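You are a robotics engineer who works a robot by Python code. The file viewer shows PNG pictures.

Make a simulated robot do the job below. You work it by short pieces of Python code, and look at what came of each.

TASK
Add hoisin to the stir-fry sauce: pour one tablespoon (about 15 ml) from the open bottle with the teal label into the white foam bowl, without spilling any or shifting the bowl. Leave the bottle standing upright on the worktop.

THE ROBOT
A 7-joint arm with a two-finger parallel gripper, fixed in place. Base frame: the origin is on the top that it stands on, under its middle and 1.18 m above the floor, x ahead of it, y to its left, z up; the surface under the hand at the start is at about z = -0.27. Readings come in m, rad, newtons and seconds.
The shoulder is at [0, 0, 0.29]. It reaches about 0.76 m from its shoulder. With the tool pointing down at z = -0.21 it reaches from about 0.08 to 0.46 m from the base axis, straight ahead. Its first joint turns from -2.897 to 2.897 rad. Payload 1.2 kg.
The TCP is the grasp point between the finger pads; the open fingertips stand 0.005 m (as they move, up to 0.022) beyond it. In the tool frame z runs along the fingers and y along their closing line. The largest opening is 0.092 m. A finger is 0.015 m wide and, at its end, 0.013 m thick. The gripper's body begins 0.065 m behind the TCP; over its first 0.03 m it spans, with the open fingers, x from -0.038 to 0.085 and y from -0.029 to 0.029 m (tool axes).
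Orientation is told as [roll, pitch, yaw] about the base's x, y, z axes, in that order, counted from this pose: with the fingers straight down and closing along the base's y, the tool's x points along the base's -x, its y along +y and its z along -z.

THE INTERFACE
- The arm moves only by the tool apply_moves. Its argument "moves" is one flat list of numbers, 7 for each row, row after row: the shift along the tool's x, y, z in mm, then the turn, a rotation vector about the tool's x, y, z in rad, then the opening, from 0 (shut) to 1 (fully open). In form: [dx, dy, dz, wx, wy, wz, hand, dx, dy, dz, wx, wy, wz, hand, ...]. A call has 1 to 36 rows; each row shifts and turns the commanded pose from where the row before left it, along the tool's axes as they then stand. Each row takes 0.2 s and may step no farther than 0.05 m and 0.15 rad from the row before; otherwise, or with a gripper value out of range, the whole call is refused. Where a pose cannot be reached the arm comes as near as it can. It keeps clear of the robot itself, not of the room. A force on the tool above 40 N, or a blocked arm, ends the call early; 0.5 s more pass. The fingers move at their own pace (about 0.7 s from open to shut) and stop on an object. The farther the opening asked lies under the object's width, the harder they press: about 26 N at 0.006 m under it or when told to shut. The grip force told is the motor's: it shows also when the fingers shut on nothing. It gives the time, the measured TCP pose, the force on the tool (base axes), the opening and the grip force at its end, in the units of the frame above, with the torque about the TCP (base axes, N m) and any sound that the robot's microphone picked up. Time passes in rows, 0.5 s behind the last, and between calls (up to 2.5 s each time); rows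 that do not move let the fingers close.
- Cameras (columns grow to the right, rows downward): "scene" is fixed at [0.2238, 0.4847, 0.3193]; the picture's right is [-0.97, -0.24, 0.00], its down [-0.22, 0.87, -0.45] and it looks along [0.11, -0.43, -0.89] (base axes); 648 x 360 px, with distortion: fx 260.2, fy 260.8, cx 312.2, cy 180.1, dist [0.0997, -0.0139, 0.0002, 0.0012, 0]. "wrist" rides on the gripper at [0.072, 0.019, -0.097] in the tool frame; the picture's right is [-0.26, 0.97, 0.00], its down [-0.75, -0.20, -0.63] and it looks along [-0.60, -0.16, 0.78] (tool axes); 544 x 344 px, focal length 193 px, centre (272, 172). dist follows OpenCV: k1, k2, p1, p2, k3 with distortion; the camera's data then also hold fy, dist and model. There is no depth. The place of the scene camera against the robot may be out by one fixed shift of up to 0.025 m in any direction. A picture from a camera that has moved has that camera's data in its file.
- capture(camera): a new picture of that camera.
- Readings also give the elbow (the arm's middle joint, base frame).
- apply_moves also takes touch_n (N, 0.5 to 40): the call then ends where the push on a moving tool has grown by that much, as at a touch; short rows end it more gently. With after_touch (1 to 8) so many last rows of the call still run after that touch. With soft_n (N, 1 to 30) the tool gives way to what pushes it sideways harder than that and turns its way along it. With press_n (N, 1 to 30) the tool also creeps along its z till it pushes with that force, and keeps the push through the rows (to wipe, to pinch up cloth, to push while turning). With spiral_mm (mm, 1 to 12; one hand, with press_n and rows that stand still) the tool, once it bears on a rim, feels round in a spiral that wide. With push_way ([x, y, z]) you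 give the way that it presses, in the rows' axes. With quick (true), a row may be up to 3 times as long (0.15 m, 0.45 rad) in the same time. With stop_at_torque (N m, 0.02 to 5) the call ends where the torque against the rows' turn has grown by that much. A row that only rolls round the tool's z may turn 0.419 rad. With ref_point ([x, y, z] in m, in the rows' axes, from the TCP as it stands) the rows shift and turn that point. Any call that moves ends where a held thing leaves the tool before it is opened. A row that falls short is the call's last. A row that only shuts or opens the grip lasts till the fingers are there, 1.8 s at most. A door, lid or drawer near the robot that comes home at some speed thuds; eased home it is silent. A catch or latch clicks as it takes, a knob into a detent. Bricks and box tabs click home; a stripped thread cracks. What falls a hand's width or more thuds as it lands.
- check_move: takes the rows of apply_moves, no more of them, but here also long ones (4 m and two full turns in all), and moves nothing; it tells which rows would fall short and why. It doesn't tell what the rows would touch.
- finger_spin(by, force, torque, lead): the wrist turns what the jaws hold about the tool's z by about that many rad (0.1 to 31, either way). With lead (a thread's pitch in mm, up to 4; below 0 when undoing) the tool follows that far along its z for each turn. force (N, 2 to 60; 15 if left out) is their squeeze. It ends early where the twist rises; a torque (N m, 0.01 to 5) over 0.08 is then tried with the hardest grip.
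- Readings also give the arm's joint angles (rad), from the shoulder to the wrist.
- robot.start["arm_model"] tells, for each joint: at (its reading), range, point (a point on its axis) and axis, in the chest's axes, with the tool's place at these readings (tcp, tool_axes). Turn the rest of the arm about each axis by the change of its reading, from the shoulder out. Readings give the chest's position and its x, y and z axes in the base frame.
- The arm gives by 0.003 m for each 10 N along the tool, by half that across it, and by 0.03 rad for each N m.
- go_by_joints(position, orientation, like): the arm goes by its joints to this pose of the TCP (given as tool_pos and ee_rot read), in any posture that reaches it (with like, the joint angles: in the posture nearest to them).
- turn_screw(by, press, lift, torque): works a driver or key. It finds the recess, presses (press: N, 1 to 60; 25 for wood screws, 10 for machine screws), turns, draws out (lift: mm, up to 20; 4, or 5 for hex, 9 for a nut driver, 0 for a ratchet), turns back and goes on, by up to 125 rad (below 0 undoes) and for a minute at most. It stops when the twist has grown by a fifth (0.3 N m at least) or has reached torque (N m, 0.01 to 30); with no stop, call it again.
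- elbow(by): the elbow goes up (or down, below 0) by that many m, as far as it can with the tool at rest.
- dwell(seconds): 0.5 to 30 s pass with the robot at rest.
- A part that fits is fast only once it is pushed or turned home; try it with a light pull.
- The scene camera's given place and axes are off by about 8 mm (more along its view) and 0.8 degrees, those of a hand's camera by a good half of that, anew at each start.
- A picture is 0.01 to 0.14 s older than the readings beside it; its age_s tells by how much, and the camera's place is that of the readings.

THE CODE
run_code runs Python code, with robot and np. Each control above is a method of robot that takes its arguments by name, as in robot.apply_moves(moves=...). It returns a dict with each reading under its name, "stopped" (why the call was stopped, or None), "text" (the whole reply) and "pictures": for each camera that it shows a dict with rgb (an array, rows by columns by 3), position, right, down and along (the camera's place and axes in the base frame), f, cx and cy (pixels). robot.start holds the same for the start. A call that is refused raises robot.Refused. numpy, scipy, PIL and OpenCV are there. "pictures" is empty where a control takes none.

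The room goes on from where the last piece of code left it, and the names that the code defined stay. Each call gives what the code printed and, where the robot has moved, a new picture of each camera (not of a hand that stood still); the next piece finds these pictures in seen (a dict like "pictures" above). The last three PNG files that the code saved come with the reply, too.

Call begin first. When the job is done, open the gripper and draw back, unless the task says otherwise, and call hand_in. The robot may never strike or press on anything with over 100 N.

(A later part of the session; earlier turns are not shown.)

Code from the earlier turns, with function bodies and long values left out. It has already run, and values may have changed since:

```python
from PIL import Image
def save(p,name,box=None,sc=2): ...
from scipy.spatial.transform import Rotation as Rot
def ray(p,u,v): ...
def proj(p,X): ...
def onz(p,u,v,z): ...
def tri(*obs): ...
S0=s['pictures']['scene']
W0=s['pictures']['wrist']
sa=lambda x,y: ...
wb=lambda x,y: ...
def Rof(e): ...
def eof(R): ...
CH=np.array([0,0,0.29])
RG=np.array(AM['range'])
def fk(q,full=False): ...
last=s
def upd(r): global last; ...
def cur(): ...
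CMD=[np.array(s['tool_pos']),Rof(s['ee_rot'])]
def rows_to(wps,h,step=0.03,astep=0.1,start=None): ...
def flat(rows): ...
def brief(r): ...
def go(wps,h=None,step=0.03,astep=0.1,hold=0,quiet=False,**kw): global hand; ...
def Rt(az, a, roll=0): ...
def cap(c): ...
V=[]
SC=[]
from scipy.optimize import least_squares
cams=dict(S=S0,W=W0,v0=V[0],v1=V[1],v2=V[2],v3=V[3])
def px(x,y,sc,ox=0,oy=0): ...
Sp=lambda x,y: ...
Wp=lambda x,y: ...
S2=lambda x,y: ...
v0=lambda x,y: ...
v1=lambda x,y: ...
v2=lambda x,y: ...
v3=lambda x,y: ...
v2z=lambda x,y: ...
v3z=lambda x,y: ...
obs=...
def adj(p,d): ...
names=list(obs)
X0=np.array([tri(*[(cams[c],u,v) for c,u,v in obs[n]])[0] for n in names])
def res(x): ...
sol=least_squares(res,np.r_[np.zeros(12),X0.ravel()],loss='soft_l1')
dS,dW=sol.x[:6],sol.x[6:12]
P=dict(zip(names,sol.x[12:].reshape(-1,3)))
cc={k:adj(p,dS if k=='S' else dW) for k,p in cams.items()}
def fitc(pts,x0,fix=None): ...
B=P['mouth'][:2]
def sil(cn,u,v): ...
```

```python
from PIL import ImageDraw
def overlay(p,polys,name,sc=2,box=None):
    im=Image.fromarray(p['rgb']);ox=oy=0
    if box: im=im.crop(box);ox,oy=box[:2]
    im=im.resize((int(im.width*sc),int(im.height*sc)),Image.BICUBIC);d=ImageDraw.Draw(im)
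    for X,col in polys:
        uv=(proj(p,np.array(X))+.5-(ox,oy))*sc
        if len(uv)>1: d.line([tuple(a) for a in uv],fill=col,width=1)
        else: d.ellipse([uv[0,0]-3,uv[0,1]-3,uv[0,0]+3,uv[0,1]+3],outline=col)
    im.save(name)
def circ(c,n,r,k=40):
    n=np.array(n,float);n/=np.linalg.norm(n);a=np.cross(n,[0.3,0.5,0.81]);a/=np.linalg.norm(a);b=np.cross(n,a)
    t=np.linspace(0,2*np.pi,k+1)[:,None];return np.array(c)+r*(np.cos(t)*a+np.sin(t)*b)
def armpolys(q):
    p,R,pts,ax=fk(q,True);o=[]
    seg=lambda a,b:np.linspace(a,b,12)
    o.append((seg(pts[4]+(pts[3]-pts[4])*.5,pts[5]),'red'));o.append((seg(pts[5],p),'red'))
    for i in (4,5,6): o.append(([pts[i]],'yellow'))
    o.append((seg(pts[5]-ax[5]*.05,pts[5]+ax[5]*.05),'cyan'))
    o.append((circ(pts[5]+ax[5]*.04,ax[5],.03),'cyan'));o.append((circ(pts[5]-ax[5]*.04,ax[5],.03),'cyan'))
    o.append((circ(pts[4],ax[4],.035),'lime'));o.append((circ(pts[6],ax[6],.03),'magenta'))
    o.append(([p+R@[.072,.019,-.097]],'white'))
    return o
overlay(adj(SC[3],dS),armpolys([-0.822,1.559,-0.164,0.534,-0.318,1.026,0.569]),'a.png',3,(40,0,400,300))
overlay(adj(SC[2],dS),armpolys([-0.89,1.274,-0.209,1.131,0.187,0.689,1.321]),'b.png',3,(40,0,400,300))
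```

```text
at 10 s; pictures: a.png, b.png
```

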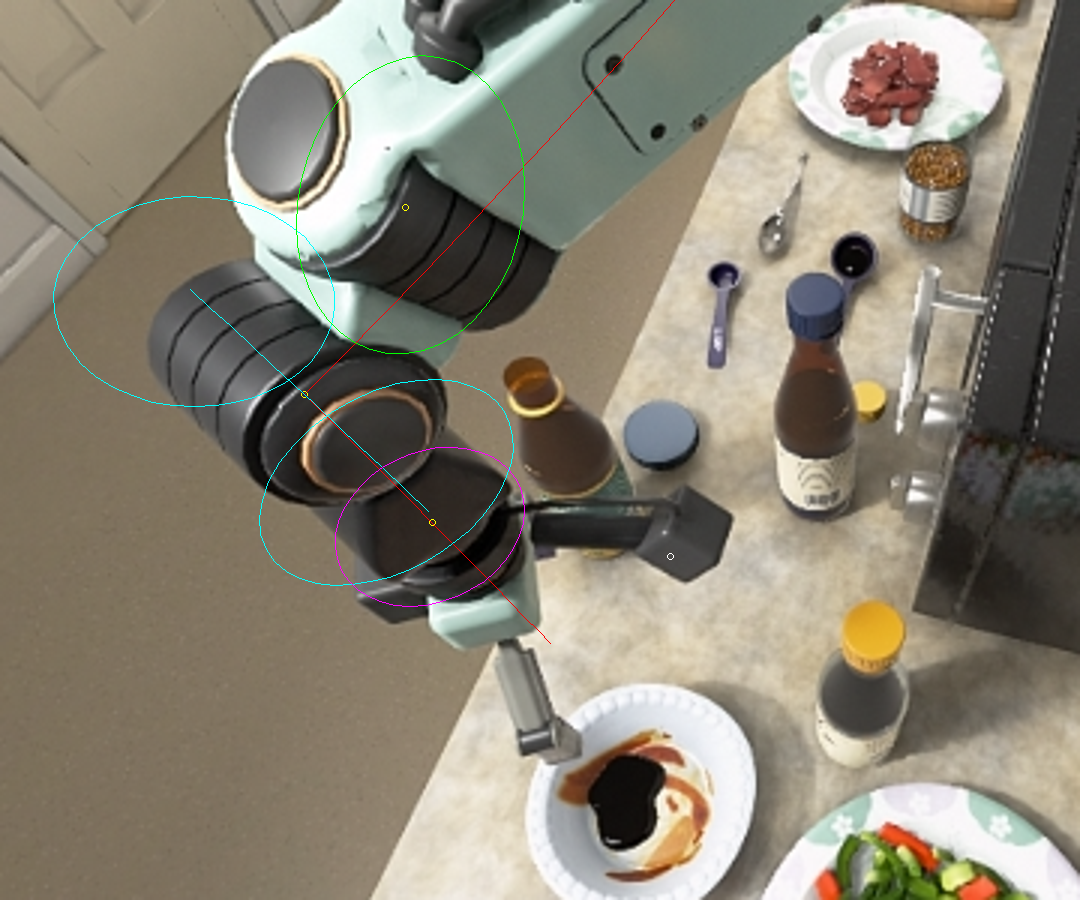

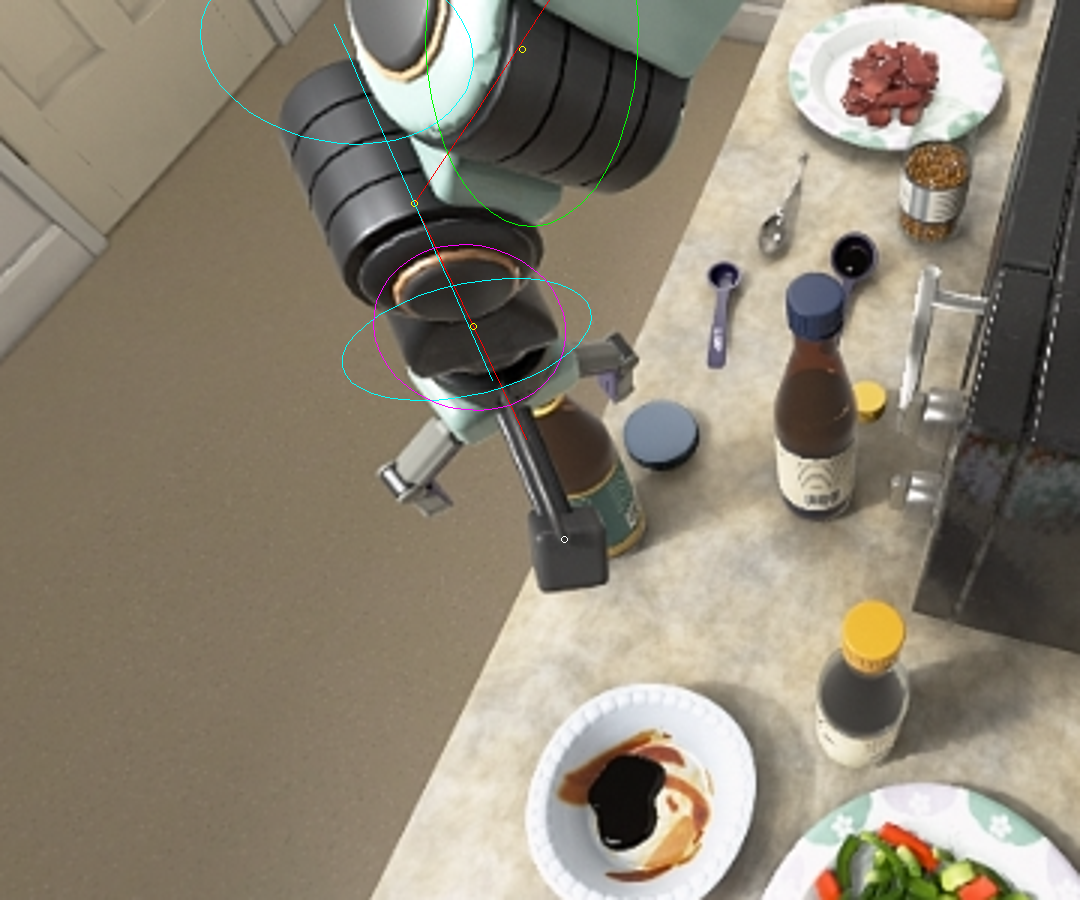

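```python
ZW=-0.265
BX=np.array([0.462,0.2285]);ZM=-0.0627;BOWL=np.array([0.350,0.4275]);ZRIM=-0.225
def sd_cyl(X,c,r,ztop):
    dr=np.hypot(X[:,0]-c[0],X[:,1]-c[1])-r;dz=X[:,2]-ztop
    return np.hypot(np.maximum(dr,0),np.maximum(dz,0))+np.minimum(np.maximum(dr,dz),0)
def sd_box(X,lo,hi):
    d=np.maximum(np.array(lo)-X,X-np.array(hi));return np.linalg.norm(np.maximum(d,0),axis=1)+np.minimum(d.max(1),0)
def env(X):
    return dict(yel=np.minimum(sd_cyl(X,(.222,.339),.02,-.05),sd_cyl(X,(.222,.339),.031,-.105)),
     blue=np.minimum(sd_cyl(X,(.302,.150),.021,-.029),sd_cyl(X,(.302,.150),.032,-.095)),
     oven=np.minimum(sd_box(X,(-.2,-.3,-.3),(.208,.247,0)),sd_box(X,(0,-.3,-.3),(.25,.215,-.025))),
     bowl=sd_cyl(X,BOWL,.076,ZRIM),plate=sd_cyl(X,(.18,.52),.135,-.215),spat=sd_box(X,(.2,.505,-.3),(.40,.545,-.22)),top=X[:,2]-ZW)
def spheres(q):
    p,R,pts,ax=fk(q,True);S=[];N=[]
    for t in np.linspace(0,1,7): S.append(np.r_[pts[3]*(1-t)+pts[4]*t,.045-.008*t]);N.append('fore')
    for i,n in((4,'j5'),(5,'j6')):
        for sg in(-1,1): S.append(np.r_[pts[i]+sg*.018*ax[i],.03]);N.append(n)
    for n,v in [('h',(0,0,-.16,.032)),('h',(0,0,-.125,.032)),('h',(0,0,-.09,.035)),('box',(-.028,0,-.105,.025)),('cam',(.082,.022,-.11,.028)),('stalk',(.045,.012,-.12,.012)),
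        ('f',(0,.04,-.05,.014)),('f',(0,-.04,-.05,.014)),('f',(0,.052,-.028,.014)),('f',(0,-.052,-.028,.014)),('f',(0,.045,0,.012)),('f',(0,-.045,0,.012))]:
        S.append(np.r_[p+R@v[:3],v[3]]);N.append(n)
    return np.array(S),N
def clear(q):
    S,N=spheres(q);best=(9,)
    for k,d in env(S[:,:3]).items():
        d=d-S[:,3];i=d.argmin()
        if d[i]<best[0]: best=(round(float(d[i]),3),k,N[i])
    return best
def ik(p,R,q0,it=60,m=0.03):
    q=np.array(q0,float)
    for _ in range(it):
        pc,Rc,pts,ax=fk(q,True)
        e=np.r_[p-pc,0.2*Rot.from_matrix(R@Rc.T).as_rotvec()]
        if np.linalg.norm(e)<2e-4: break
        J=np.r_[np.cross(ax,pc-pts).T,0.2*ax.T]
        dq=J.T@np.linalg.solve(J@J.T+1e-4*np.eye(6),e)
        q=np.clip(q+dq*min(1,0.3/np.abs(dq).max()),RG[:,0]+m,RG[:,1]-m)
    return q,np.linalg.norm(e)
qs=np.array([-0.794,0.965,-0.248,1.669,-0.236,0.511,0.77])
for a in (20,30,40,50):
  for az in (-30,-20,-10,0):
    q,e=ik(np.r_[BX,-0.18],Rt(az,a),qs);print(a,az,round(e,4),q.round(2),clear(q))
# liquid model
prof=np.array([(0.004,.030),(0.118,.030),(0.133,.028),(0.155,.0205),(0.174,.0135),(0.184,.012),(0.202,.012)])
g=np.mgrid[-.03:.0301:.001,-.03:.0301:.001,0.0045:.202:.001].reshape(3,-1).T
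g=g[np.hypot(g[:,0],g[:,1])<np.interp(g[:,2],*prof.T)]
print('cap ml',len(g)/1000,[(h,(g[:,2]<h).sum()/1000) for h in(.12,.125,.13,.135)])
def keep(t):
    t=np.radians(t);up=np.array([-np.sin(t),0,np.cos(t)]);return ((g-[.012,0,.202])@up<0).sum()/1000
print([(t,keep(t)) for t in range(50,95,3)])
```

```text
20 -30 0.187 [-1.01  2.03 -1.37  0.36 -0.02  0.96  2.27] (0.068, 'oven', 'fore')
20 -20 0.169 [-1.09  2.03 -1.07  0.49  0.4   0.7   1.87] (0.044, 'oven', 'fore')
20 -10 0.1654 [-0.86  2.03  0.04  0.41  1.   -0.27  0.85] (0.009, 'oven', 'fore')
20 0 0.0781 [-0.82  2.03 -0.04  0.61  0.87 -0.45  0.89] (-0.01, 'oven', 'fore')
30 -30 0.1389 [-0.91  2.03 -1.22  0.23 -0.01  0.92  2.13] (0.067, 'oven', 'fore')
30 -20 0.095 [-1.02  2.03 -0.76  0.51  0.48  0.53  1.57] (0.021, 'oven', 'fore')
30 -10 0.033 [-0.93  2.03 -0.31  0.63  0.72  0.04  1.13] (-0.014, 'oven', 'fore')
30 0 0.0 [-0.92  2.   -0.31  0.86  0.65 -0.24  1.12] (-0.022, 'oven', 'fore')
40 -30 0.0756 [-0.91  2.03 -0.94  0.34  0.08  0.78  1.88] (0.051, 'oven', 'fore')
40 -20 0.0001 [-0.91  2.03 -0.39  0.57  0.56  0.34  1.22] (0.001, 'oven', 'fore')
40 -10 0.0001 [-0.91  1.93 -0.33  0.84  0.51  0.03  1.15] (0.003, 'oven', 'j5')
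40 0 0.0 [-0.88  1.87 -0.31  0.99  0.44 -0.21  1.04] (-0.011, 'oven', 'j5')
50 -30 0.0052 [-0.83  2.03 -0.47  0.38  0.35  0.65  1.36] (0.035, 'oven', 'fore')
50 -20 0.0 [-0.85  1.89 -0.33  0.72  0.38  0.31  1.18] (0.035, 'oven', 'j5')
50 -10 0.0002 [-0.84  1.83 -0.32  0.9   0.32  0.08  1.07] (0.027, 'oven', 'j5')
50 0 0.0001 [-0.82  1.79 -0.32  1.02  0.24 -0.1   0.93] (0.026, 'oven', 'j5')
cap ml 431.342 [(0.12, np.float64(325.812)), (0.125, np.float64(339.389)), (0.13, np.float64(352.338)), (0.135, np.float64(364.655))]
[(50, np.float64(424.838)), (53, np.float64(423.808)), (56, np.float64(422.399)), (59, np.float64(419.976)), (62, np.float64(415.824)), (65, np.float64(409.204)), (68, np.float64(399.47)), (71, np.float64(385.738)), (74, np.float64(365.851)), (77, np.float64(335.67)), (80, np.float64(289.233)), (83, np.float64(233.393)), (86, np.float64(175.293)), (89, np.float64(118.579)), (92, np.float64(66.669))]
at 10 s; pictures: none, as the robot has not moved
```

```python
from scipy.optimize import minimize
import time
def allclear(q):
    S,N=spheres(q);return np.concatenate([d-S[:,3] for d in env(S[:,:3]).values()])
def softmin(d,k=300): m=d.min();return m-np.log(np.exp(-k*(d-m)).sum())/k
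def bestq(p,R,q0,m=0.05):
    def con(q):
        pc,Rc=fk(q);return np.r_[p-pc,0.2*Rot.from_matrix(R@Rc.T).as_rotvec()]*10
    r=minimize(lambda q:-softmin(allclear(q))*10,q0,constraints=dict(type='eq',fun=con),bounds=[(a+m,b-m) for a,b in RG],method='SLSQP',options=dict(maxiter=40,ftol=1e-4))
    return r.x,np.linalg.norm(con(r.x))/10
t0=time.time()
qg=np.array([-0.85,1.85,-0.3,0.8,0.38,0.1,1.1])
for zg in(-0.16,-0.18):
 for a in (30,35,40,45,50):
  for az in (-20,-10,0,10):
    q,e=bestq(np.r_[BX,zg],Rt(az,a),qg)
    if e<1e-3: print(zg,a,az,q.round(2),clear(q))
print(time.time()-t0)
```

```text
-0.16 30 -10 [-0.53  1.98  0.63  0.75  0.88 -0.74  0.32] (0.019, 'oven', 'fore')
-0.16 30 0 [-0.25  1.97  0.77  1.04  0.5  -1.04 -0.23] (-0.001, 'oven', 'j5')
-0.16 30 10 [-0.51  1.82  0.22  1.13  0.53 -0.83  0.35] (-0.018, 'blue', 'j6')
-0.16 35 -20 [-0.82  2.01  0.08  0.5   0.9   0.02  0.8 ] (0.007, 'oven', 'fore')
-0.16 35 -10 [-0.5   1.92  0.62  0.83  0.86 -0.66  0.31] (0.029, 'oven', 'j6')
-0.16 35 0 [-0.19  1.96  0.84  1.07  0.51 -0.98 -0.31] (0.01, 'blue', 'j6')
-0.16 35 10 [-0.74  1.78 -0.13  1.17  0.48 -0.58  0.75] (-0.011, 'blue', 'j6')
-0.16 40 -20 [-0.51  2.01  0.95  0.58  0.93 -0.66  0.1 ] (0.051, 'oven', 'j6')
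-0.16 40 -10 [-0.46  1.88  0.62  0.88  0.84 -0.58  0.28] (0.037, 'blue', 'j6')
-0.16 40 0 [-0.54  1.77  0.28  1.07  0.64 -0.52  0.45] (0.013, 'blue', 'j6')
-0.16 40 10 [-0.98  1.83 -0.53  1.2   0.25 -0.39  1.12] (0.002, 'blue', 'j6')
-0.16 45 -20 [-0.53  1.93  0.74  0.63  0.94 -0.41  0.26] (0.06, 'oven', 'j6')
-0.16 45 -10 [-0.53  1.8   0.42  0.92  0.76 -0.35  0.43] (0.04, 'blue', 'j6')
-0.16 45 0 [-0.73  1.72 -0.09  1.11  0.44 -0.27  0.76] (0.024, 'oven', 'j5')
-0.16 45 10 [-0.93  1.77 -0.5   1.21  0.15 -0.35  1.  ] (0.012, 'blue', 'j6')
-0.16 50 -20 [-0.56  1.85  0.51  0.7   0.86 -0.15  0.43] (0.064, 'blue', 'j6')
-0.16 50 -10 [-0.59  1.74  0.23  0.96  0.64 -0.16  0.56] (0.047, 'blue', 'j6')
-0.16 50 0 [-0.91  1.74 -0.47  1.13  0.14 -0.11  1.08] (0.039, 'blue', 'j6')
-0.16 50 10 [-0.79  1.69 -0.34  1.19  0.12 -0.28  0.76] (0.021, 'blue', 'cam')
-0.18 30 0 [-0.41  1.99  0.6   0.88  0.59 -0.88  0.05] (-0.008, 'oven', 'j5')
-0.18 30 10 [-0.41  1.91  0.36  1.02  0.41 -0.87  0.08] (-0.019, 'blue', 'j6')
-0.18 35 -10 [-0.55  2.01  0.6   0.67  0.81 -0.6   0.27] (0.014, 'oven', 'fore')
-0.18 35 0 [-0.26  2.    0.78  0.95  0.49 -0.91 -0.25] (0.002, 'oven', 'j5')
-0.18 35 10 [-0.59  1.85  0.09  1.05  0.47 -0.65  0.46] (-0.014, 'blue', 'j6')
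-0.18 40 -10 [-0.39  2.01  0.87  0.76  0.74 -0.74 -0.04] (0.029, 'oven', 'fore')
-0.18 40 0 [-0.25  1.97  0.8   0.97  0.53 -0.81 -0.25] (0.01, 'blue', 'j6')
-0.18 40 10 [-0.76  1.82 -0.2   1.09  0.36 -0.45  0.75] (-0.005, 'blue', 'j6')
-0.18 45 -20 [-0.7   2.01  0.34  0.44  0.83 -0.03  0.52] (0.029, 'oven', 'fore')
-0.18 45 -10 [-0.34  1.99  0.92  0.79  0.74 -0.68 -0.11] (0.036, 'blue', 'j6')
-0.18 45 0 [-0.5   1.81  0.33  0.98  0.57 -0.43  0.32] (0.015, 'blue', 'j6')
-0.18 45 10 [-0.92  1.85 -0.52  1.11  0.16 -0.31  1.03] (0.008, 'blue', 'j6')
-0.18 50 -20 [-0.54  2.01  0.85  0.45  0.87 -0.34  0.08] (0.058, 'oven', 'fore')
-0.18 50 -10 [-0.49  1.86  0.49  0.8   0.71 -0.28  0.29] (0.04, 'blue', 'j6')
-0.18 50 0 [-0.83  1.79 -0.34  1.02  0.23 -0.1   0.95] (0.026, 'oven', 'j5')
-0.18 50 10 [-0.86  1.8  -0.48  1.1   0.07 -0.25  0.92] (0.018, 'blue', 'j6')
12.63903546333313
at 10 s; pictures: none, as the robot has not moved
```

```python
def Rb_(phi,th,sig): return Rot.from_euler('ZYZ',[phi,th,sig],degrees=True).as_matrix()
def pourpose(lip,phi,th,sig,a,L,rm=0.013):
    Rb=Rb_(phi,th,sig);low=Rb_(phi,th,0)[:,0]
    mouth=np.array(lip)-rm*low
    return mouth-L*Rb[:,2],Rb@Rt(0,a)
t0=time.time()
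for a,L in((35,.10),(40,.11),(45,.11)):
  out=[]
  for phi in list(range(60,200,15))+list(range(-90,30,15)):
    for sig in (-90,-75,-60,-45,-30,-15,0,15,30,45,60,75,90):
        p,R=pourpose(np.r_[BOWL,-0.15],phi,80,sig,a,L)
        w=p-0.196*R[:,2]
        if np.linalg.norm(w-CH)>0.565: continue
        q0=qg.copy();q0[6]=np.clip(-1.2 if phi>45 else 2.2,-3,3)
        q,e=ik(p,R,q0)
        if e>5e-3:
            q0[6]*=-1;q,e=ik(p,R,q0)
        if e>2e-2: continue
        q,e=bestq(p,R,q)
        if e<1e-3: out.append((clear(q),phi,sig,q.round(2)))
  out.sort(key=lambda o:-o[0][0])
  print(a,L,len(out),time.time()-t0)
  for o in out[:10]: print('  ',o)
```

```text
35 0.1 23 6.762553453445435
   ((0.044, 'bowl', 'f'), 150, -30, array([-0.94,  1.89, -0.32,  0.5 ,  0.19,  0.29, -1.39]))
   ((0.042, 'yel', 'j5'), 135, -30, array([-0.91,  1.95,  0.15,  0.35,  0.64,  0.29, -1.68]))
   ((0.037, 'yel', 'j6'), 120, -30, array([-1.04,  1.92, -0.28,  0.48,  0.46,  0.6 , -1.03]))
   ((0.036, 'yel', 'h'), 105, -30, array([-1.09,  1.96, -0.54,  0.39,  0.2 ,  0.9 , -0.5 ]))
   ((0.034, 'bowl', 'f'), 150, -45, array([-0.54,  1.95,  0.87,  0.71,  0.41, -0.53, -2.46]))
   ((0.034, 'bowl', 'f'), 165, -45, array([-0.89,  1.91, -0.38,  0.59,  0.03, -0.14, -1.4 ]))
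   ((0.026, 'oven', 'fore'), 165, -60, array([-0.72,  1.96,  0.08,  0.59,  0.03, -0.46, -1.79]))
   ((0.026, 'plate', 'f'), -45, 30, array([-0.91,  1.93, -0.16,  0.39, -0.51,  0.21,  1.85]))
   ((0.026, 'plate', 'f'), -30, 30, array([-0.83,  1.99, -0.13,  0.26, -0.69,  0.37,  1.65]))
   ((0.019, 'yel', 'f'), -15, 30, array([-0.75,  2.01,  0.22,  0.26, -0.6 ,  0.7 ,  1.13]))
40 0.11 9 13.727333068847656
   ((0.035, 'yel', 'j6'), 135, -30, array([-1.02,  2.  , -0.66,  0.36,  0.13,  0.62, -0.85]))
   ((0.035, 'oven', 'fore'), 165, -45, array([-0.75,  2.01,  0.3 ,  0.35,  0.24, -0.14, -2.12]))
   ((0.034, 'yel', 'j6'), 150, -45, array([-0.64,  2.  ,  0.85,  0.52,  0.48, -0.49, -2.41]))
   ((0.025, 'plate', 'f'), -30, 30, array([-0.73,  2.01,  0.85,  0.37,  0.07,  0.67,  0.56]))
   ((0.011, 'yel', 'j6'), -45, 45, array([-0.75,  1.95,  0.4 ,  0.59, -0.37,  0.09,  1.05]))
   ((0.01, 'yel', 'j6'), -60, 45, array([-0.92,  1.97,  0.1 ,  0.45, -0.26, -0.08,  1.62]))
   ((0.009, 'yel', 'j6'), 135, -45, array([-0.95,  2.01,  0.13,  0.38,  0.73,  0.04, -1.45]))
   ((0.008, 'yel', 'j6'), 150, -60, array([-0.69,  2.01,  0.55,  0.58,  0.39, -0.62, -1.95]))
   ((-0.031, 'yel', 'j6'), -45, 60, array([-0.98,  2.01, -0.39,  0.53, -0.54, -0.53,  1.66]))
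45 0.11 0 14.631147623062134
at 10 s; pictures: none, as the robot has not moved
```

```python
r=robot.dwell(seconds=1);print(r['text']);print([k for k in r])
for T,n in((1,6),(3,5),(10,4),(30,3)):
    t0=time.time()
    o=[robot.dwell(seconds=T) for i in range(n)]
    print(T,[ (x.get('mean force') or x['force']) for x in o],o[-1]['time_s'],round(time.time()-t0,1))
```

```text
time_s: 10.6
tool_pos: [0.3707, 0.3882, -0.0406]
ee_rot: [-0.002, -0.001, 0.524]
force: [-0.5, 0.3, 0.2]
mean force: [0.07, -0.01, -0.03]
ft_torque: [-0.01, 0.02, 0.02]
opening: 0.0921
gripper_force: 0.2
joint angles: [-0.82, 1.559, -0.164, 0.534, -0.316, 1.025, 0.571]
elbow: [0.2003, 0.2085, 0.2629]
chest position: [0.0001, 0.0002, 0.2897]
chest axes: [[1.0, 0.0, 0.0], [0.0, 1.0, 0.0], [0.0, 0.0, 1.0]]
['stopped', 'text', 'time_s', 'tool_pos', 'ee_rot', 'force', 'mean force', 'ft_torque', 'opening', 'gripper_force', 'joint angles', 'elbow', 'chest position', 'chest axes', 'pictures']
1 [[-0.39, 0.06, 0.03], [0.02, -0.03, 0.05], [-0.21, 0.18, 0.03], [0.21, -0.07, -0.16], [0.15, -0.15, 0.02], [0.14, -0.07, -0.47]] 16.6 5.9
3 [[0.0, -0.07, -0.04], [-0.03, -0.06, -0.1], [-0.1, 0.03, -0.04], [-0.16, 0.15, 0.01], [0.0, 0.03, -0.02]] 31.6 13.8
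10 [[0.04, 0.01, -0.02], [-0.04, 0.06, 0.09], [0.13, -0.01, 0.05], [0.06, -0.08, -0.03]] 71.6 33.3
30 [[-0.01, -0.05, 0.04], [-0.02, -0.04, 0.0], [-0.02, -0.01, -0.02]] 161.6 73.7
at 162 s; pictures: scene, wrist
```

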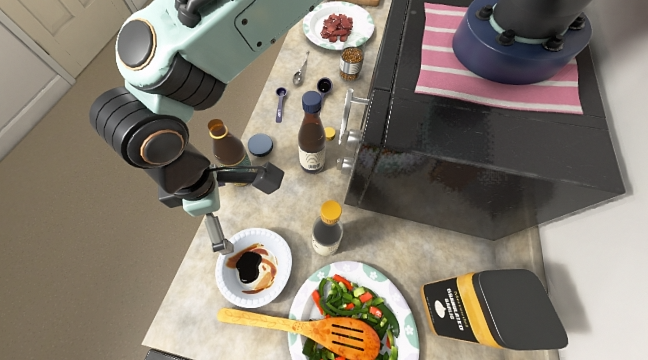

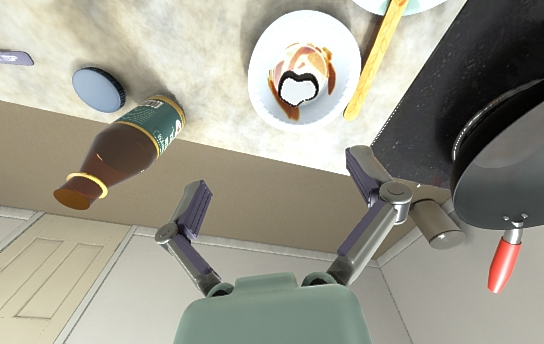

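```python
def bottle_pts(p,R,a,L):
    Rb=R@Rt(0,a).T;m=p+L*Rb[:,2]
    hs=np.array([0,.03,.06,.09,.12,.135,.155,.175,.202]);rs=np.array([.032,.032,.032,.032,.032,.03,.0225,.016,.0135])
    t=np.linspace(0,2*np.pi,16,endpoint=False)
    return np.concatenate([m+(h-.202)*Rb[:,2]+r*(np.outer(np.cos(t),Rb[:,0])+np.outer(np.sin(t),Rb[:,1])) for h,r in zip(hs,rs)])
def bclear(p,R,a,L):
    return min((round(float(d.min()),3),k) for k,d in env(bottle_pts(p,R,a,L)).items())
for a,L in((37,.108),(40,.108)):
  for az in (-16,-13,-10,-7):
    q,e=bestq(np.r_[BX,ZM-L],Rt(az,a),qg,0.06);print('grasp',a,az,round(e,4),q.round(2),clear(q))
  for phi,sig in((140,-35),(150,-35),(150,-42),(160,-35),(160,-42),(160,-50)):
    q=np.array([-0.94,1.89,-0.32,0.5,0.19,0.29,-1.39]);o=[]
    for th in (65,75,88):
        p,R=pourpose(np.r_[BOWL+(-.005,-.008),-0.148],phi,th,sig,a,L)
        q,e=ik(p,R,q);qq,e2=bestq(p,R,q,0.06)
        o.append(f"{th}: e{e2:.3f} j2 {qq[1]:.2f} j4 {qq[3]:.2f} {clear(qq)} nat{clear(q)[0]} b{bclear(p,R,a,L)[0]}")
    print(phi,sig,' | '.join(o))
```

```text
grasp 37 -16 0.0 [-0.64  2.    0.53  0.56  0.9  -0.4   0.41] (0.025, 'oven', 'fore')
grasp 37 -13 0.0 [-0.49  2.    0.78  0.69  0.84 -0.68  0.16] (0.031, 'oven', 'fore')
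grasp 37 -10 0.0 [-0.43  1.98  0.77  0.79  0.8  -0.73  0.11] (0.029, 'oven', 'fore')
grasp 37 -7 0.0 [-0.37  1.97  0.79  0.87  0.73 -0.8   0.01] (0.024, 'oven', 'j5')
140 -35 65: e0.000 j2 1.85 j4 0.66 (0.023, 'bowl', 'f') nat0.023 b0.015 | 75: e0.000 j2 1.92 j4 0.58 (0.04, 'bowl', 'f') nat0.034 b0.038 | 88: e0.000 j2 1.92 j4 0.50 (0.033, 'yel', 'j6') nat0.019 b0.056
150 -35 65: e0.000 j2 1.93 j4 0.47 (0.022, 'bowl', 'f') nat0.022 b0.015 | 75: e0.000 j2 1.85 j4 0.65 (0.039, 'bowl', 'f') nat0.039 b0.038 | 88: e0.000 j2 1.89 j4 0.61 (0.041, 'yel', 'j6') nat0.025 b0.056
150 -42 65: e0.000 j2 1.89 j4 0.62 (0.017, 'bowl', 'f') nat0.017 b0.014 | 75: e0.000 j2 1.96 j4 0.69 (0.034, 'bowl', 'f') nat0.034 b0.037 | 88: e0.000 j2 1.92 j4 0.74 (0.028, 'yel', 'j6') nat0.011 b0.055
160 -35 65: e0.011 j2 2.00 j4 0.28 (0.019, 'bowl', 'f') nat0.06 b0.015 | 75: e0.048 j2 2.00 j4 0.13 (0.061, 'bowl', 'f') nat0.06 b0.038 | 88: e0.882 j2 2.00 j4 0.09 (0.106, 'oven', 'fore') nat0.098 b0.056
160 -42 65: e0.002 j2 2.00 j4 0.35 (0.017, 'bowl', 'f') nat0.023 b0.014 | 75: e0.000 j2 1.88 j4 0.62 (0.033, 'bowl', 'f') nat0.033 b0.037 | 88: e0.000 j2 1.93 j4 0.75 (0.043, 'yel', 'j6') nat0.025 b0.055
160 -50 65: e0.000 j2 1.98 j4 0.48 (0.01, 'bowl', 'f') nat0.01 b0.015 | 75: e0.000 j2 1.89 j4 0.68 (0.028, 'bowl', 'f') nat0.028 b0.038 | 88: e0.000 j2 1.84 j4 0.78 (0.02, 'yel', 'j6') nat0.018 b0.055
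grasp 40 -16 0.0 [-0.5   2.    0.82  0.63  0.87 -0.61  0.14] (0.041, 'oven', 'fore')
grasp 40 -13 0.0 [-0.45  1.97  0.8   0.73  0.84 -0.65  0.13] (0.039, 'oven', 'fore')
grasp 40 -10 0.0 [-0.4   1.96  0.8   0.82  0.79 -0.7   0.07] (0.036, 'oven', 'j6')
grasp 40 -7 0.0 [-0.32  1.96  0.85  0.89  0.72 -0.78 -0.06] (0.028, 'blue', 'j6')
140 -35 65: e0.000 j2 1.88 j4 0.60 (0.023, 'bowl', 'f') nat0.023 b0.015 | 75: e0.000 j2 1.96 j4 0.44 (0.04, 'bowl', 'f') nat0.029 b0.038 | 88: e0.000 j2 2.00 j4 0.32 (0.025, 'yel', 'j6') nat0.017 b0.056
150 -35 65: e0.000 j2 1.95 j4 0.43 (0.022, 'bowl', 'f') nat0.022 b0.015 | 75: e0.000 j2 1.98 j4 0.43 (0.039, 'bowl', 'f') nat0.039 b0.038 | 88: e0.000 j2 1.94 j4 0.47 (0.035, 'yel', 'j6') nat0.02 b0.056
150 -42 65: e0.000 j2 1.91 j4 0.59 (0.017, 'bowl', 'f') nat0.017 b0.014 | 75: e0.000 j2 1.97 j4 0.62 (0.034, 'bowl', 'f') nat0.027 b0.037 | 88: e0.000 j2 1.94 j4 0.64 (0.021, 'yel', 'j6') nat0.006 b0.055
160 -35 65: e0.007 j2 2.00 j4 0.30 (0.024, 'bowl', 'f') nat0.063 b0.015 | 75: e0.000 j2 1.99 j4 0.31 (0.037, 'bowl', 'f') nat0.059 b0.038 | 88: e0.900 j2 2.00 j4 0.09 (0.104, 'oven', 'fore') nat0.096 b0.056
160 -42 65: e0.004 j2 2.00 j4 0.35 (0.014, 'bowl', 'f') nat0.023 b0.014 | 75: e0.000 j2 1.91 j4 0.59 (0.033, 'bowl', 'f') nat0.033 b0.037 | 88: e0.000 j2 1.94 j4 0.69 (0.035, 'yel', 'j6') nat0.018 b0.055
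160 -50 65: e0.000 j2 1.98 j4 0.48 (0.01, 'bowl', 'f') nat0.01 b0.015 | 75: e0.000 j2 1.96 j4 0.64 (0.028, 'bowl', 'f') nat0.028 b0.038 | 88: e0.000 j2 2.00 j4 0.77 (0.026, 'yel', 'j6') nat0.011 b0.055
at 162 s; pictures: none, as the robot has not moved
```

```python
def sim(wps,q=None,held=None,verbose=True,n=6):
    q=np.array(last['joint angles'] if q is None else q);p,R=CMD
    for p1,R1 in wps:
        rv=Rot.from_matrix(R.T@R1).as_rotvec();w=(9,);em=0;wb_=(9,)
        for t in np.linspace(0,1,n+1)[1:]:
            pp,RR=p+(np.array(p1)-p)*t,R@Rot.from_rotvec(rv*t).as_matrix()
            q,e=ik(pp,RR,q);w=min(w,clear(q));em=max(em,e)
            if held: wb_=min(wb_,bclear(pp,RR,*held))
        if verbose: print(np.round(p1,3),'e',round(em,4),q.round(2),w,wb_ if held else '')
        p,R=np.array(p1),R1
    return q
A,AZ=38,-12;RG_=Rt(AZ,A);hdir=np.array([np.cos(np.radians(AZ)),np.sin(np.radians(AZ)),0])
G=np.r_[BX,-0.171]
w=[((0.39,0.33,0.02),Rt(5,70)),(G-0.05*hdir+[0,0,.16],RG_)]
sim(w+[(G-0.04*hdir+[0,0,.09],RG_),(G-0.025*hdir+[0,0,.03],RG_),(G,RG_)])
r=go(w,hold=3);print(clear(r['joint angles']))
V.append(cap('wrist'));save(V[-1],'a.png',None,2.5)
```

```text
[0.39 0.33 0.02] e 0.0001 [-1.01  1.12 -0.38  1.41 -0.1   0.39  0.84] (0.105, 'yel', 'cam') 
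[ 0.413  0.239 -0.011] e 0.0 [-1.2   1.33 -0.43  1.67  0.46 -0.06  1.32] (0.045, 'yel', 'cam') 
[ 0.423  0.237 -0.081] e 0.0 [-1.15  1.56 -0.41  1.44  0.48 -0.05  1.37] (0.035, 'yel', 'cam') 
[ 0.438  0.234 -0.141] e 0.0 [-1.08  1.78 -0.41  1.14  0.49  0.02  1.36] (0.004, 'oven', 'j5') 
[ 0.462  0.228 -0.171] e 0.0002 [-0.99  1.94 -0.46  0.86  0.47  0.12  1.31] (0.004, 'oven', 'fore') 
{'time_s': 164.9, 'stopped': None, 'tool_pos': [0.4144, 0.2385, -0.0097], 'ee_rot': [-0.003, -0.904, -0.2], 'force': [0.3, 0.1, 0.0], 'ft_torque': [0.01, 0.01, 0.0], 'opening': 0.0921, 'gripper_force': 0.1, 'joint angles': [-1.208, 1.33, -0.454, 1.672, 0.436, -0.065, 1.325], 'elbow': [0.1126, 0.2656, 0.3315]}
err mm [ 1.3 -0.4  1.3] rot [-0.001  0.004  0.007]
(0.047, 'yel', 'cam')
at 165 s; pictures: scene, wrist, a.png
```

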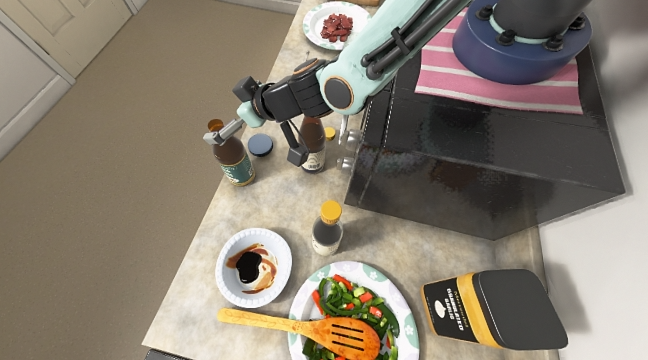

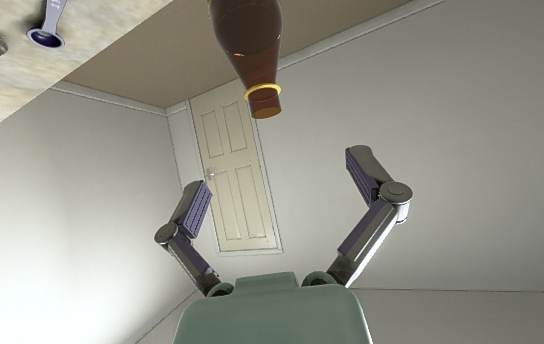

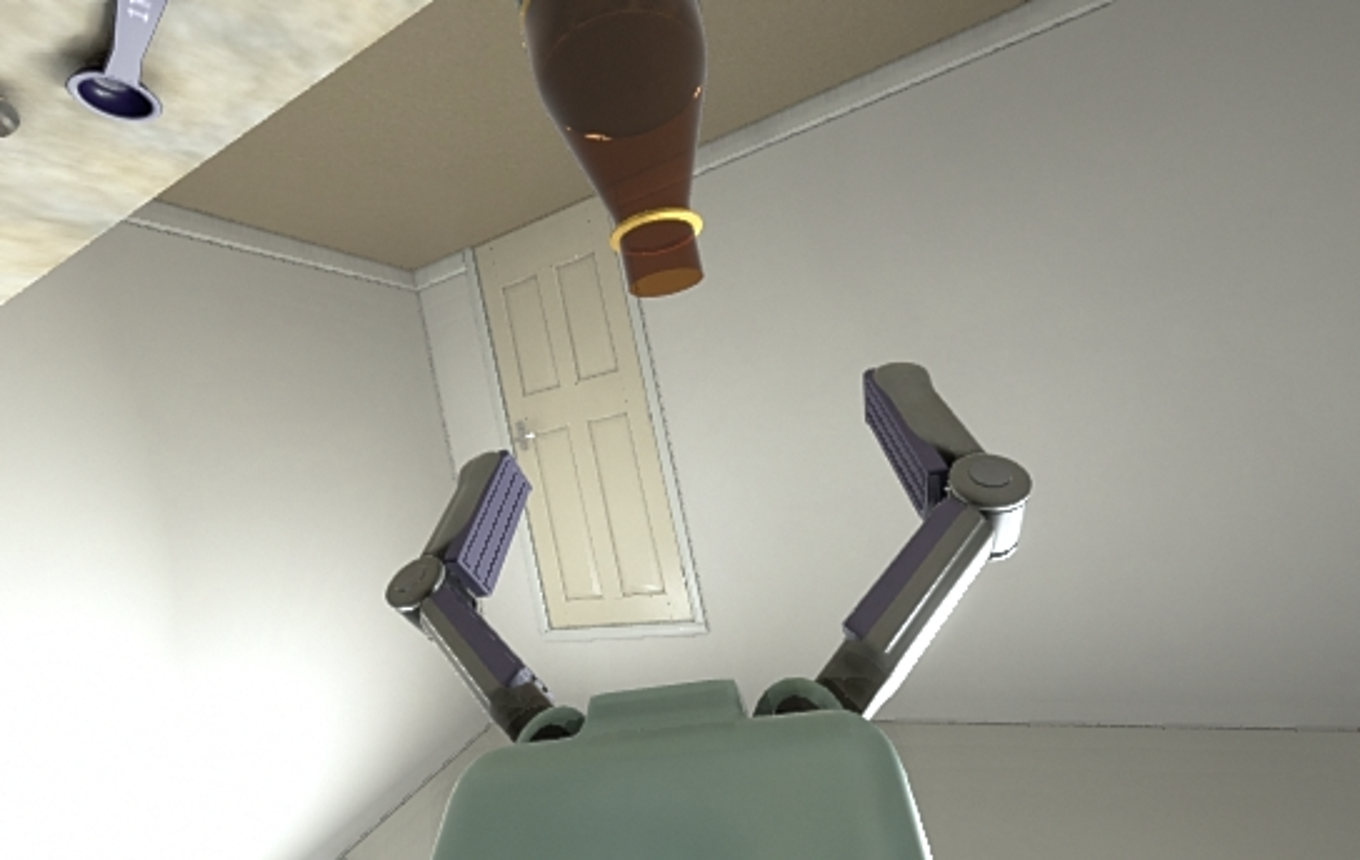

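```python
qG,e=bestq(G,RG_,qg,0.10);print(qG.round(2),e,clear(qG))
path=[G-0.05*hdir+[0,0,.21],G-0.04*hdir+[0,0,.13],G-0.025*hdir+[0,0,.07],G-0.012*hdir+[0,0,.025],G]
q=qG.copy()
for i in range(len(path)-1,0,-1):
    for t in np.linspace(0,1,6)[1:]: q,e=ik(path[i]+(path[i-1]-path[i])*t,RG_,q)
    print(path[i-1].round(3),q.round(2),clear(q))
qlike=q.copy()
q1=sim([(path[0],RG_)])
for t in np.linspace(0,1,6):
    qq=q1+(qlike-q1)*t;print(fk(qq)[0].round(3),clear(qq),fk(qq,True)[2][3].round(3))
v4=lambda x,y:('v4',)+px(x,y,2.5)
cams['v4']=V[4];cc['v4']=adj(V[4],dW)
print(proj(cc['v4'],P['mouth'])*2.5+1.25,proj(cc['v4'],P['ring'])*2.5+1.25,proj(cc['v4'],P['tsp'])*2.5+1.25)
```

```text
[-0.51  1.96  0.65  0.73  0.84 -0.58  0.26] 1.252721812730385e-07 (0.032, 'oven', 'fore')
[ 0.45   0.231 -0.146] [-0.47  1.86  0.68  0.94  0.95 -0.66  0.36] (0.029, 'oven', 'j6')
[ 0.438  0.234 -0.101] [-0.41  1.73  0.75  1.19  1.13 -0.71  0.49] (0.043, 'oven', 'j6')
[ 0.423  0.237 -0.041] [-0.37  1.58  0.84  1.43  1.33 -0.7   0.64] (0.041, 'yel', 'cam')
[0.413 0.239 0.039] [-0.36  1.34  0.87  1.65  1.44 -0.54  0.75] (0.068, 'oven', 'cam')
[0.413 0.239 0.039] e 0.0001 [-1.24  1.18 -0.49  1.77  0.42 -0.04  1.27] (0.05, 'yel', 'cam') 
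[0.413 0.239 0.039] (0.068, 'oven', 'cam') [0.105 0.258 0.376]
[0.403 0.233 0.002] (0.043, 'oven', 'cam') [0.143 0.243 0.365]
[ 0.392  0.234 -0.017] (0.032, 'oven', 'cam') [0.179 0.221 0.355]
[ 0.387  0.24  -0.017] (0.031, 'oven', 'cam') [0.21  0.194 0.347]
[0.394 0.244 0.002] (0.041, 'oven', 'cam') [0.238 0.161 0.341]
[0.413 0.239 0.039] (0.068, 'oven', 'cam') [0.26  0.123 0.337]
[[674.42826395 285.36368965]] [[664.87910623 235.9592776 ]] [[118.02753533  91.15106363]]
at 165 s; pictures: none, as the robot has not moved
```

```python
obs['mouth'].append(v4(666.5,282));obs['ring'].append(v4(657,231));obs['tsp'].append(v4(114,94))
def runBA():
    global dS,dW,P,cc
    sol=least_squares(res,np.r_[dS,dW,np.array([P[n] for n in names]).ravel()],loss='soft_l1')
    dS,dW=sol.x[:6],sol.x[6:12];P=dict(zip(names,sol.x[12:].reshape(-1,3)));cc={k:adj(p,dS if k=='S' else dW) for k,p in cams.items()}
    print(dS.round(4),dW.round(4),np.sqrt(np.mean(sol.fun**2)),{k:P[k].round(4) for k in('mouth','ring','yel','blue','oven','spoonend','tspend','corner')})
runBA()
r=go([(path[0],RG_)],hold=2)
def gj(p,R,like):
    r=upd(robot.go_by_joints(position=[float(x) for x in p],orientation=[float(x) for x in eof(R)],like=[float(x) for x in like]));CMD[:]=[np.array(p),R];brief(r);print(clear(r['joint angles']));return r
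for t in (0.3,0.6,0.88):
    qq,e=ik(path[0],RG_,q1+(qlike-q1)*t);print('aim',qq.round(2),e)
    r=gj(path[0],RG_,qq)
    if r['stopped']: break
sim([(p,RG_) for p in path[1:]])
```

```text
[ 0.0142 -0.0061  0.0006 -0.0075 -0.0095 -0.0037] [-0.0028 -0.0049 -0.0024  0.003   0.0096  0.0056] 0.7996306808001109 {'mouth': array([ 0.4626,  0.226 , -0.0664]), 'ring': array([ 0.463 ,  0.226 , -0.0851]), 'yel': array([ 0.2203,  0.3393, -0.054 ]), 'blue': array([ 0.2997,  0.1491, -0.0342]), 'oven': array([ 0.1995,  0.2391, -0.2641]), 'spoonend': array([ 0.4181, -0.2524, -0.2691]), 'tspend': array([ 0.4291,  0.0401, -0.2714]), 'corner': array([ 0.5046,  0.5977, -0.2601])}
{'time_s': 165.8, 'stopped': None, 'tool_pos': [0.4135, 0.2395, 0.0377], 'ee_rot': [-0.004, -0.905, -0.209], 'force': [0.0, 0.8, 0.4], 'ft_torque': [0.01, -0.05, 0.01], 'opening': 0.0921, 'gripper_force': 0.1, 'joint angles': [-1.246, 1.185, -0.506, 1.761, 0.401, -0.023, 1.271], 'elbow': [0.1043, 0.2588, 0.376]}
err mm [ 0.4  0.6 -1.3] rot [-0.002  0.003 -0.003]
aim [-0.97  1.11 -0.09  1.75  0.73 -0.13  1.09] 2.8728633442175286e-05
{'time_s': 167.0, 'stopped': None, 'tool_pos': [0.4121, 0.2386, 0.0387], 'ee_rot': [-0.003, -0.904, -0.21], 'force': [-0.7, 0.8, -0.4], 'ft_torque': [0.02, 0.0, -0.01], 'opening': 0.0921, 'gripper_force': 0.0, 'joint angles': [-0.965, 1.107, -0.086, 1.745, 0.737, -0.122, 1.087], 'elbow': [0.1565, 0.2223, 0.397]}
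(0.069, 'oven', 'cam')
aim [-0.67  1.14  0.34  1.71  1.04 -0.27  0.92] 4.380562017296321e-05
{'time_s': 168.4, 'stopped': None, 'tool_pos': [0.4121, 0.2383, 0.0385], 'ee_rot': [-0.007, -0.907, -0.205], 'force': [-0.3, -0.2, -0.1], 'ft_torque': [-0.02, 0.04, -0.03], 'opening': 0.0921, 'gripper_force': 0.0, 'joint angles': [-0.686, 1.134, 0.323, 1.716, 1.026, -0.262, 0.927], 'elbow': [0.2053, 0.1803, 0.3864]}
(0.068, 'oven', 'cam')
aim [-0.44  1.27  0.73  1.67  1.32 -0.45  0.79] 6.3565813677775814e-06
{'time_s': 169.5, 'stopped': None, 'tool_pos': [0.4121, 0.2389, 0.0386], 'ee_rot': [-0.007, -0.907, -0.205], 'force': [-0.4, -0.3, 0.3], 'ft_torque': [-0.02, -0.07, -0.01], 'opening': 0.0921, 'gripper_force': 0.1, 'joint angles': [-0.478, 1.236, 0.66, 1.676, 1.271, -0.412, 0.808], 'elbow': [0.2425, 0.1448, 0.3619]}
(0.069, 'oven', 'cam')
[ 0.423  0.237 -0.041] e 0.0 [-0.52  1.46  0.57  1.47  1.17 -0.51  0.77] (0.041, 'yel', 'cam') 
[ 0.438  0.234 -0.101] e 0.0002 [-0.55  1.65  0.5   1.22  1.04 -0.52  0.67] (0.043, 'yel', 'cam') 
[ 0.45   0.231 -0.146] e 0.0002 [-0.58  1.81  0.45  0.96  0.92 -0.48  0.56] (0.031, 'oven', 'j6') 
[ 0.462  0.228 -0.171] e 0.0002 [-0.61  1.93  0.42  0.73  0.84 -0.4   0.48] (0.029, 'oven', 'fore')
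at 170 s; pictures: scene, wrist
```

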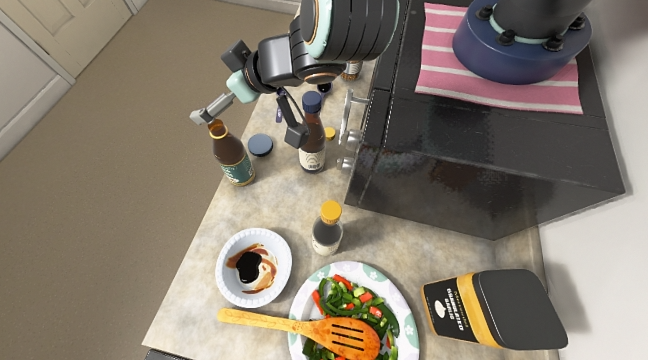

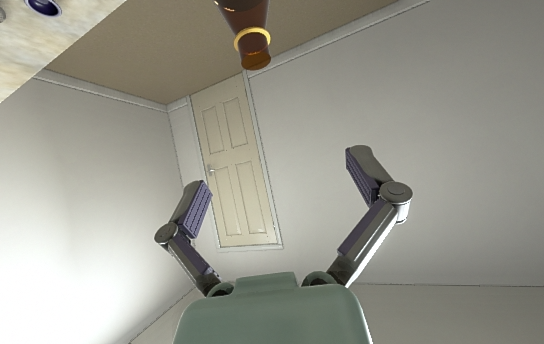

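```python
r=go([(path[1],RG_)],hold=3,step=0.02);print(clear(r['joint angles']))
V.append(cap('wrist'))
r=go([(path[2],RG_)],hold=3,step=0.015);print(clear(r['joint angles']))
V.append(cap('wrist'));SC.append(cap('scene'))
save(V[5],'a.png',None,2.5);save(V[6],'b.png',None,2.5);save(SC[-1],'c.png',(180,40,440,300),4)
```

```text
{'time_s': 171.2, 'stopped': None, 'tool_pos': [0.4219, 0.2378, -0.0407], 'ee_rot': [-0.004, -0.905, -0.209], 'force': [0.2, 0.1, 0.4], 'ft_torque': [0.01, 0.03, 0.01], 'opening': 0.0921, 'gripper_force': 0.1, 'joint angles': [-0.545, 1.449, 0.522, 1.468, 1.141, -0.471, 0.789], 'elbow': [0.2405, 0.1644, 0.3017]}
err mm [-1.   1.   0.3] rot [-0.002  0.003 -0.003]
(0.041, 'yel', 'cam')
{'time_s': 172.9, 'stopped': None, 'tool_pos': [0.4369, 0.2325, -0.1015], 'ee_rot': [-0.004, -0.905, -0.209], 'force': [-0.8, -0.1, 0.1], 'ft_torque': [-0.01, -0.01, 0.03], 'opening': 0.0921, 'gripper_force': 0.1, 'joint angles': [-0.578, 1.639, 0.447, 1.216, 1.016, -0.476, 0.702], 'elbow': [0.2325, 0.1681, 0.2453]}
err mm [-0.6 -1.2 -0.5] rot [-0.002  0.003 -0.003]
(0.044, 'yel', 'cam')
at 173 s; pictures: scene, wrist, a.png, b.png, c.png
```

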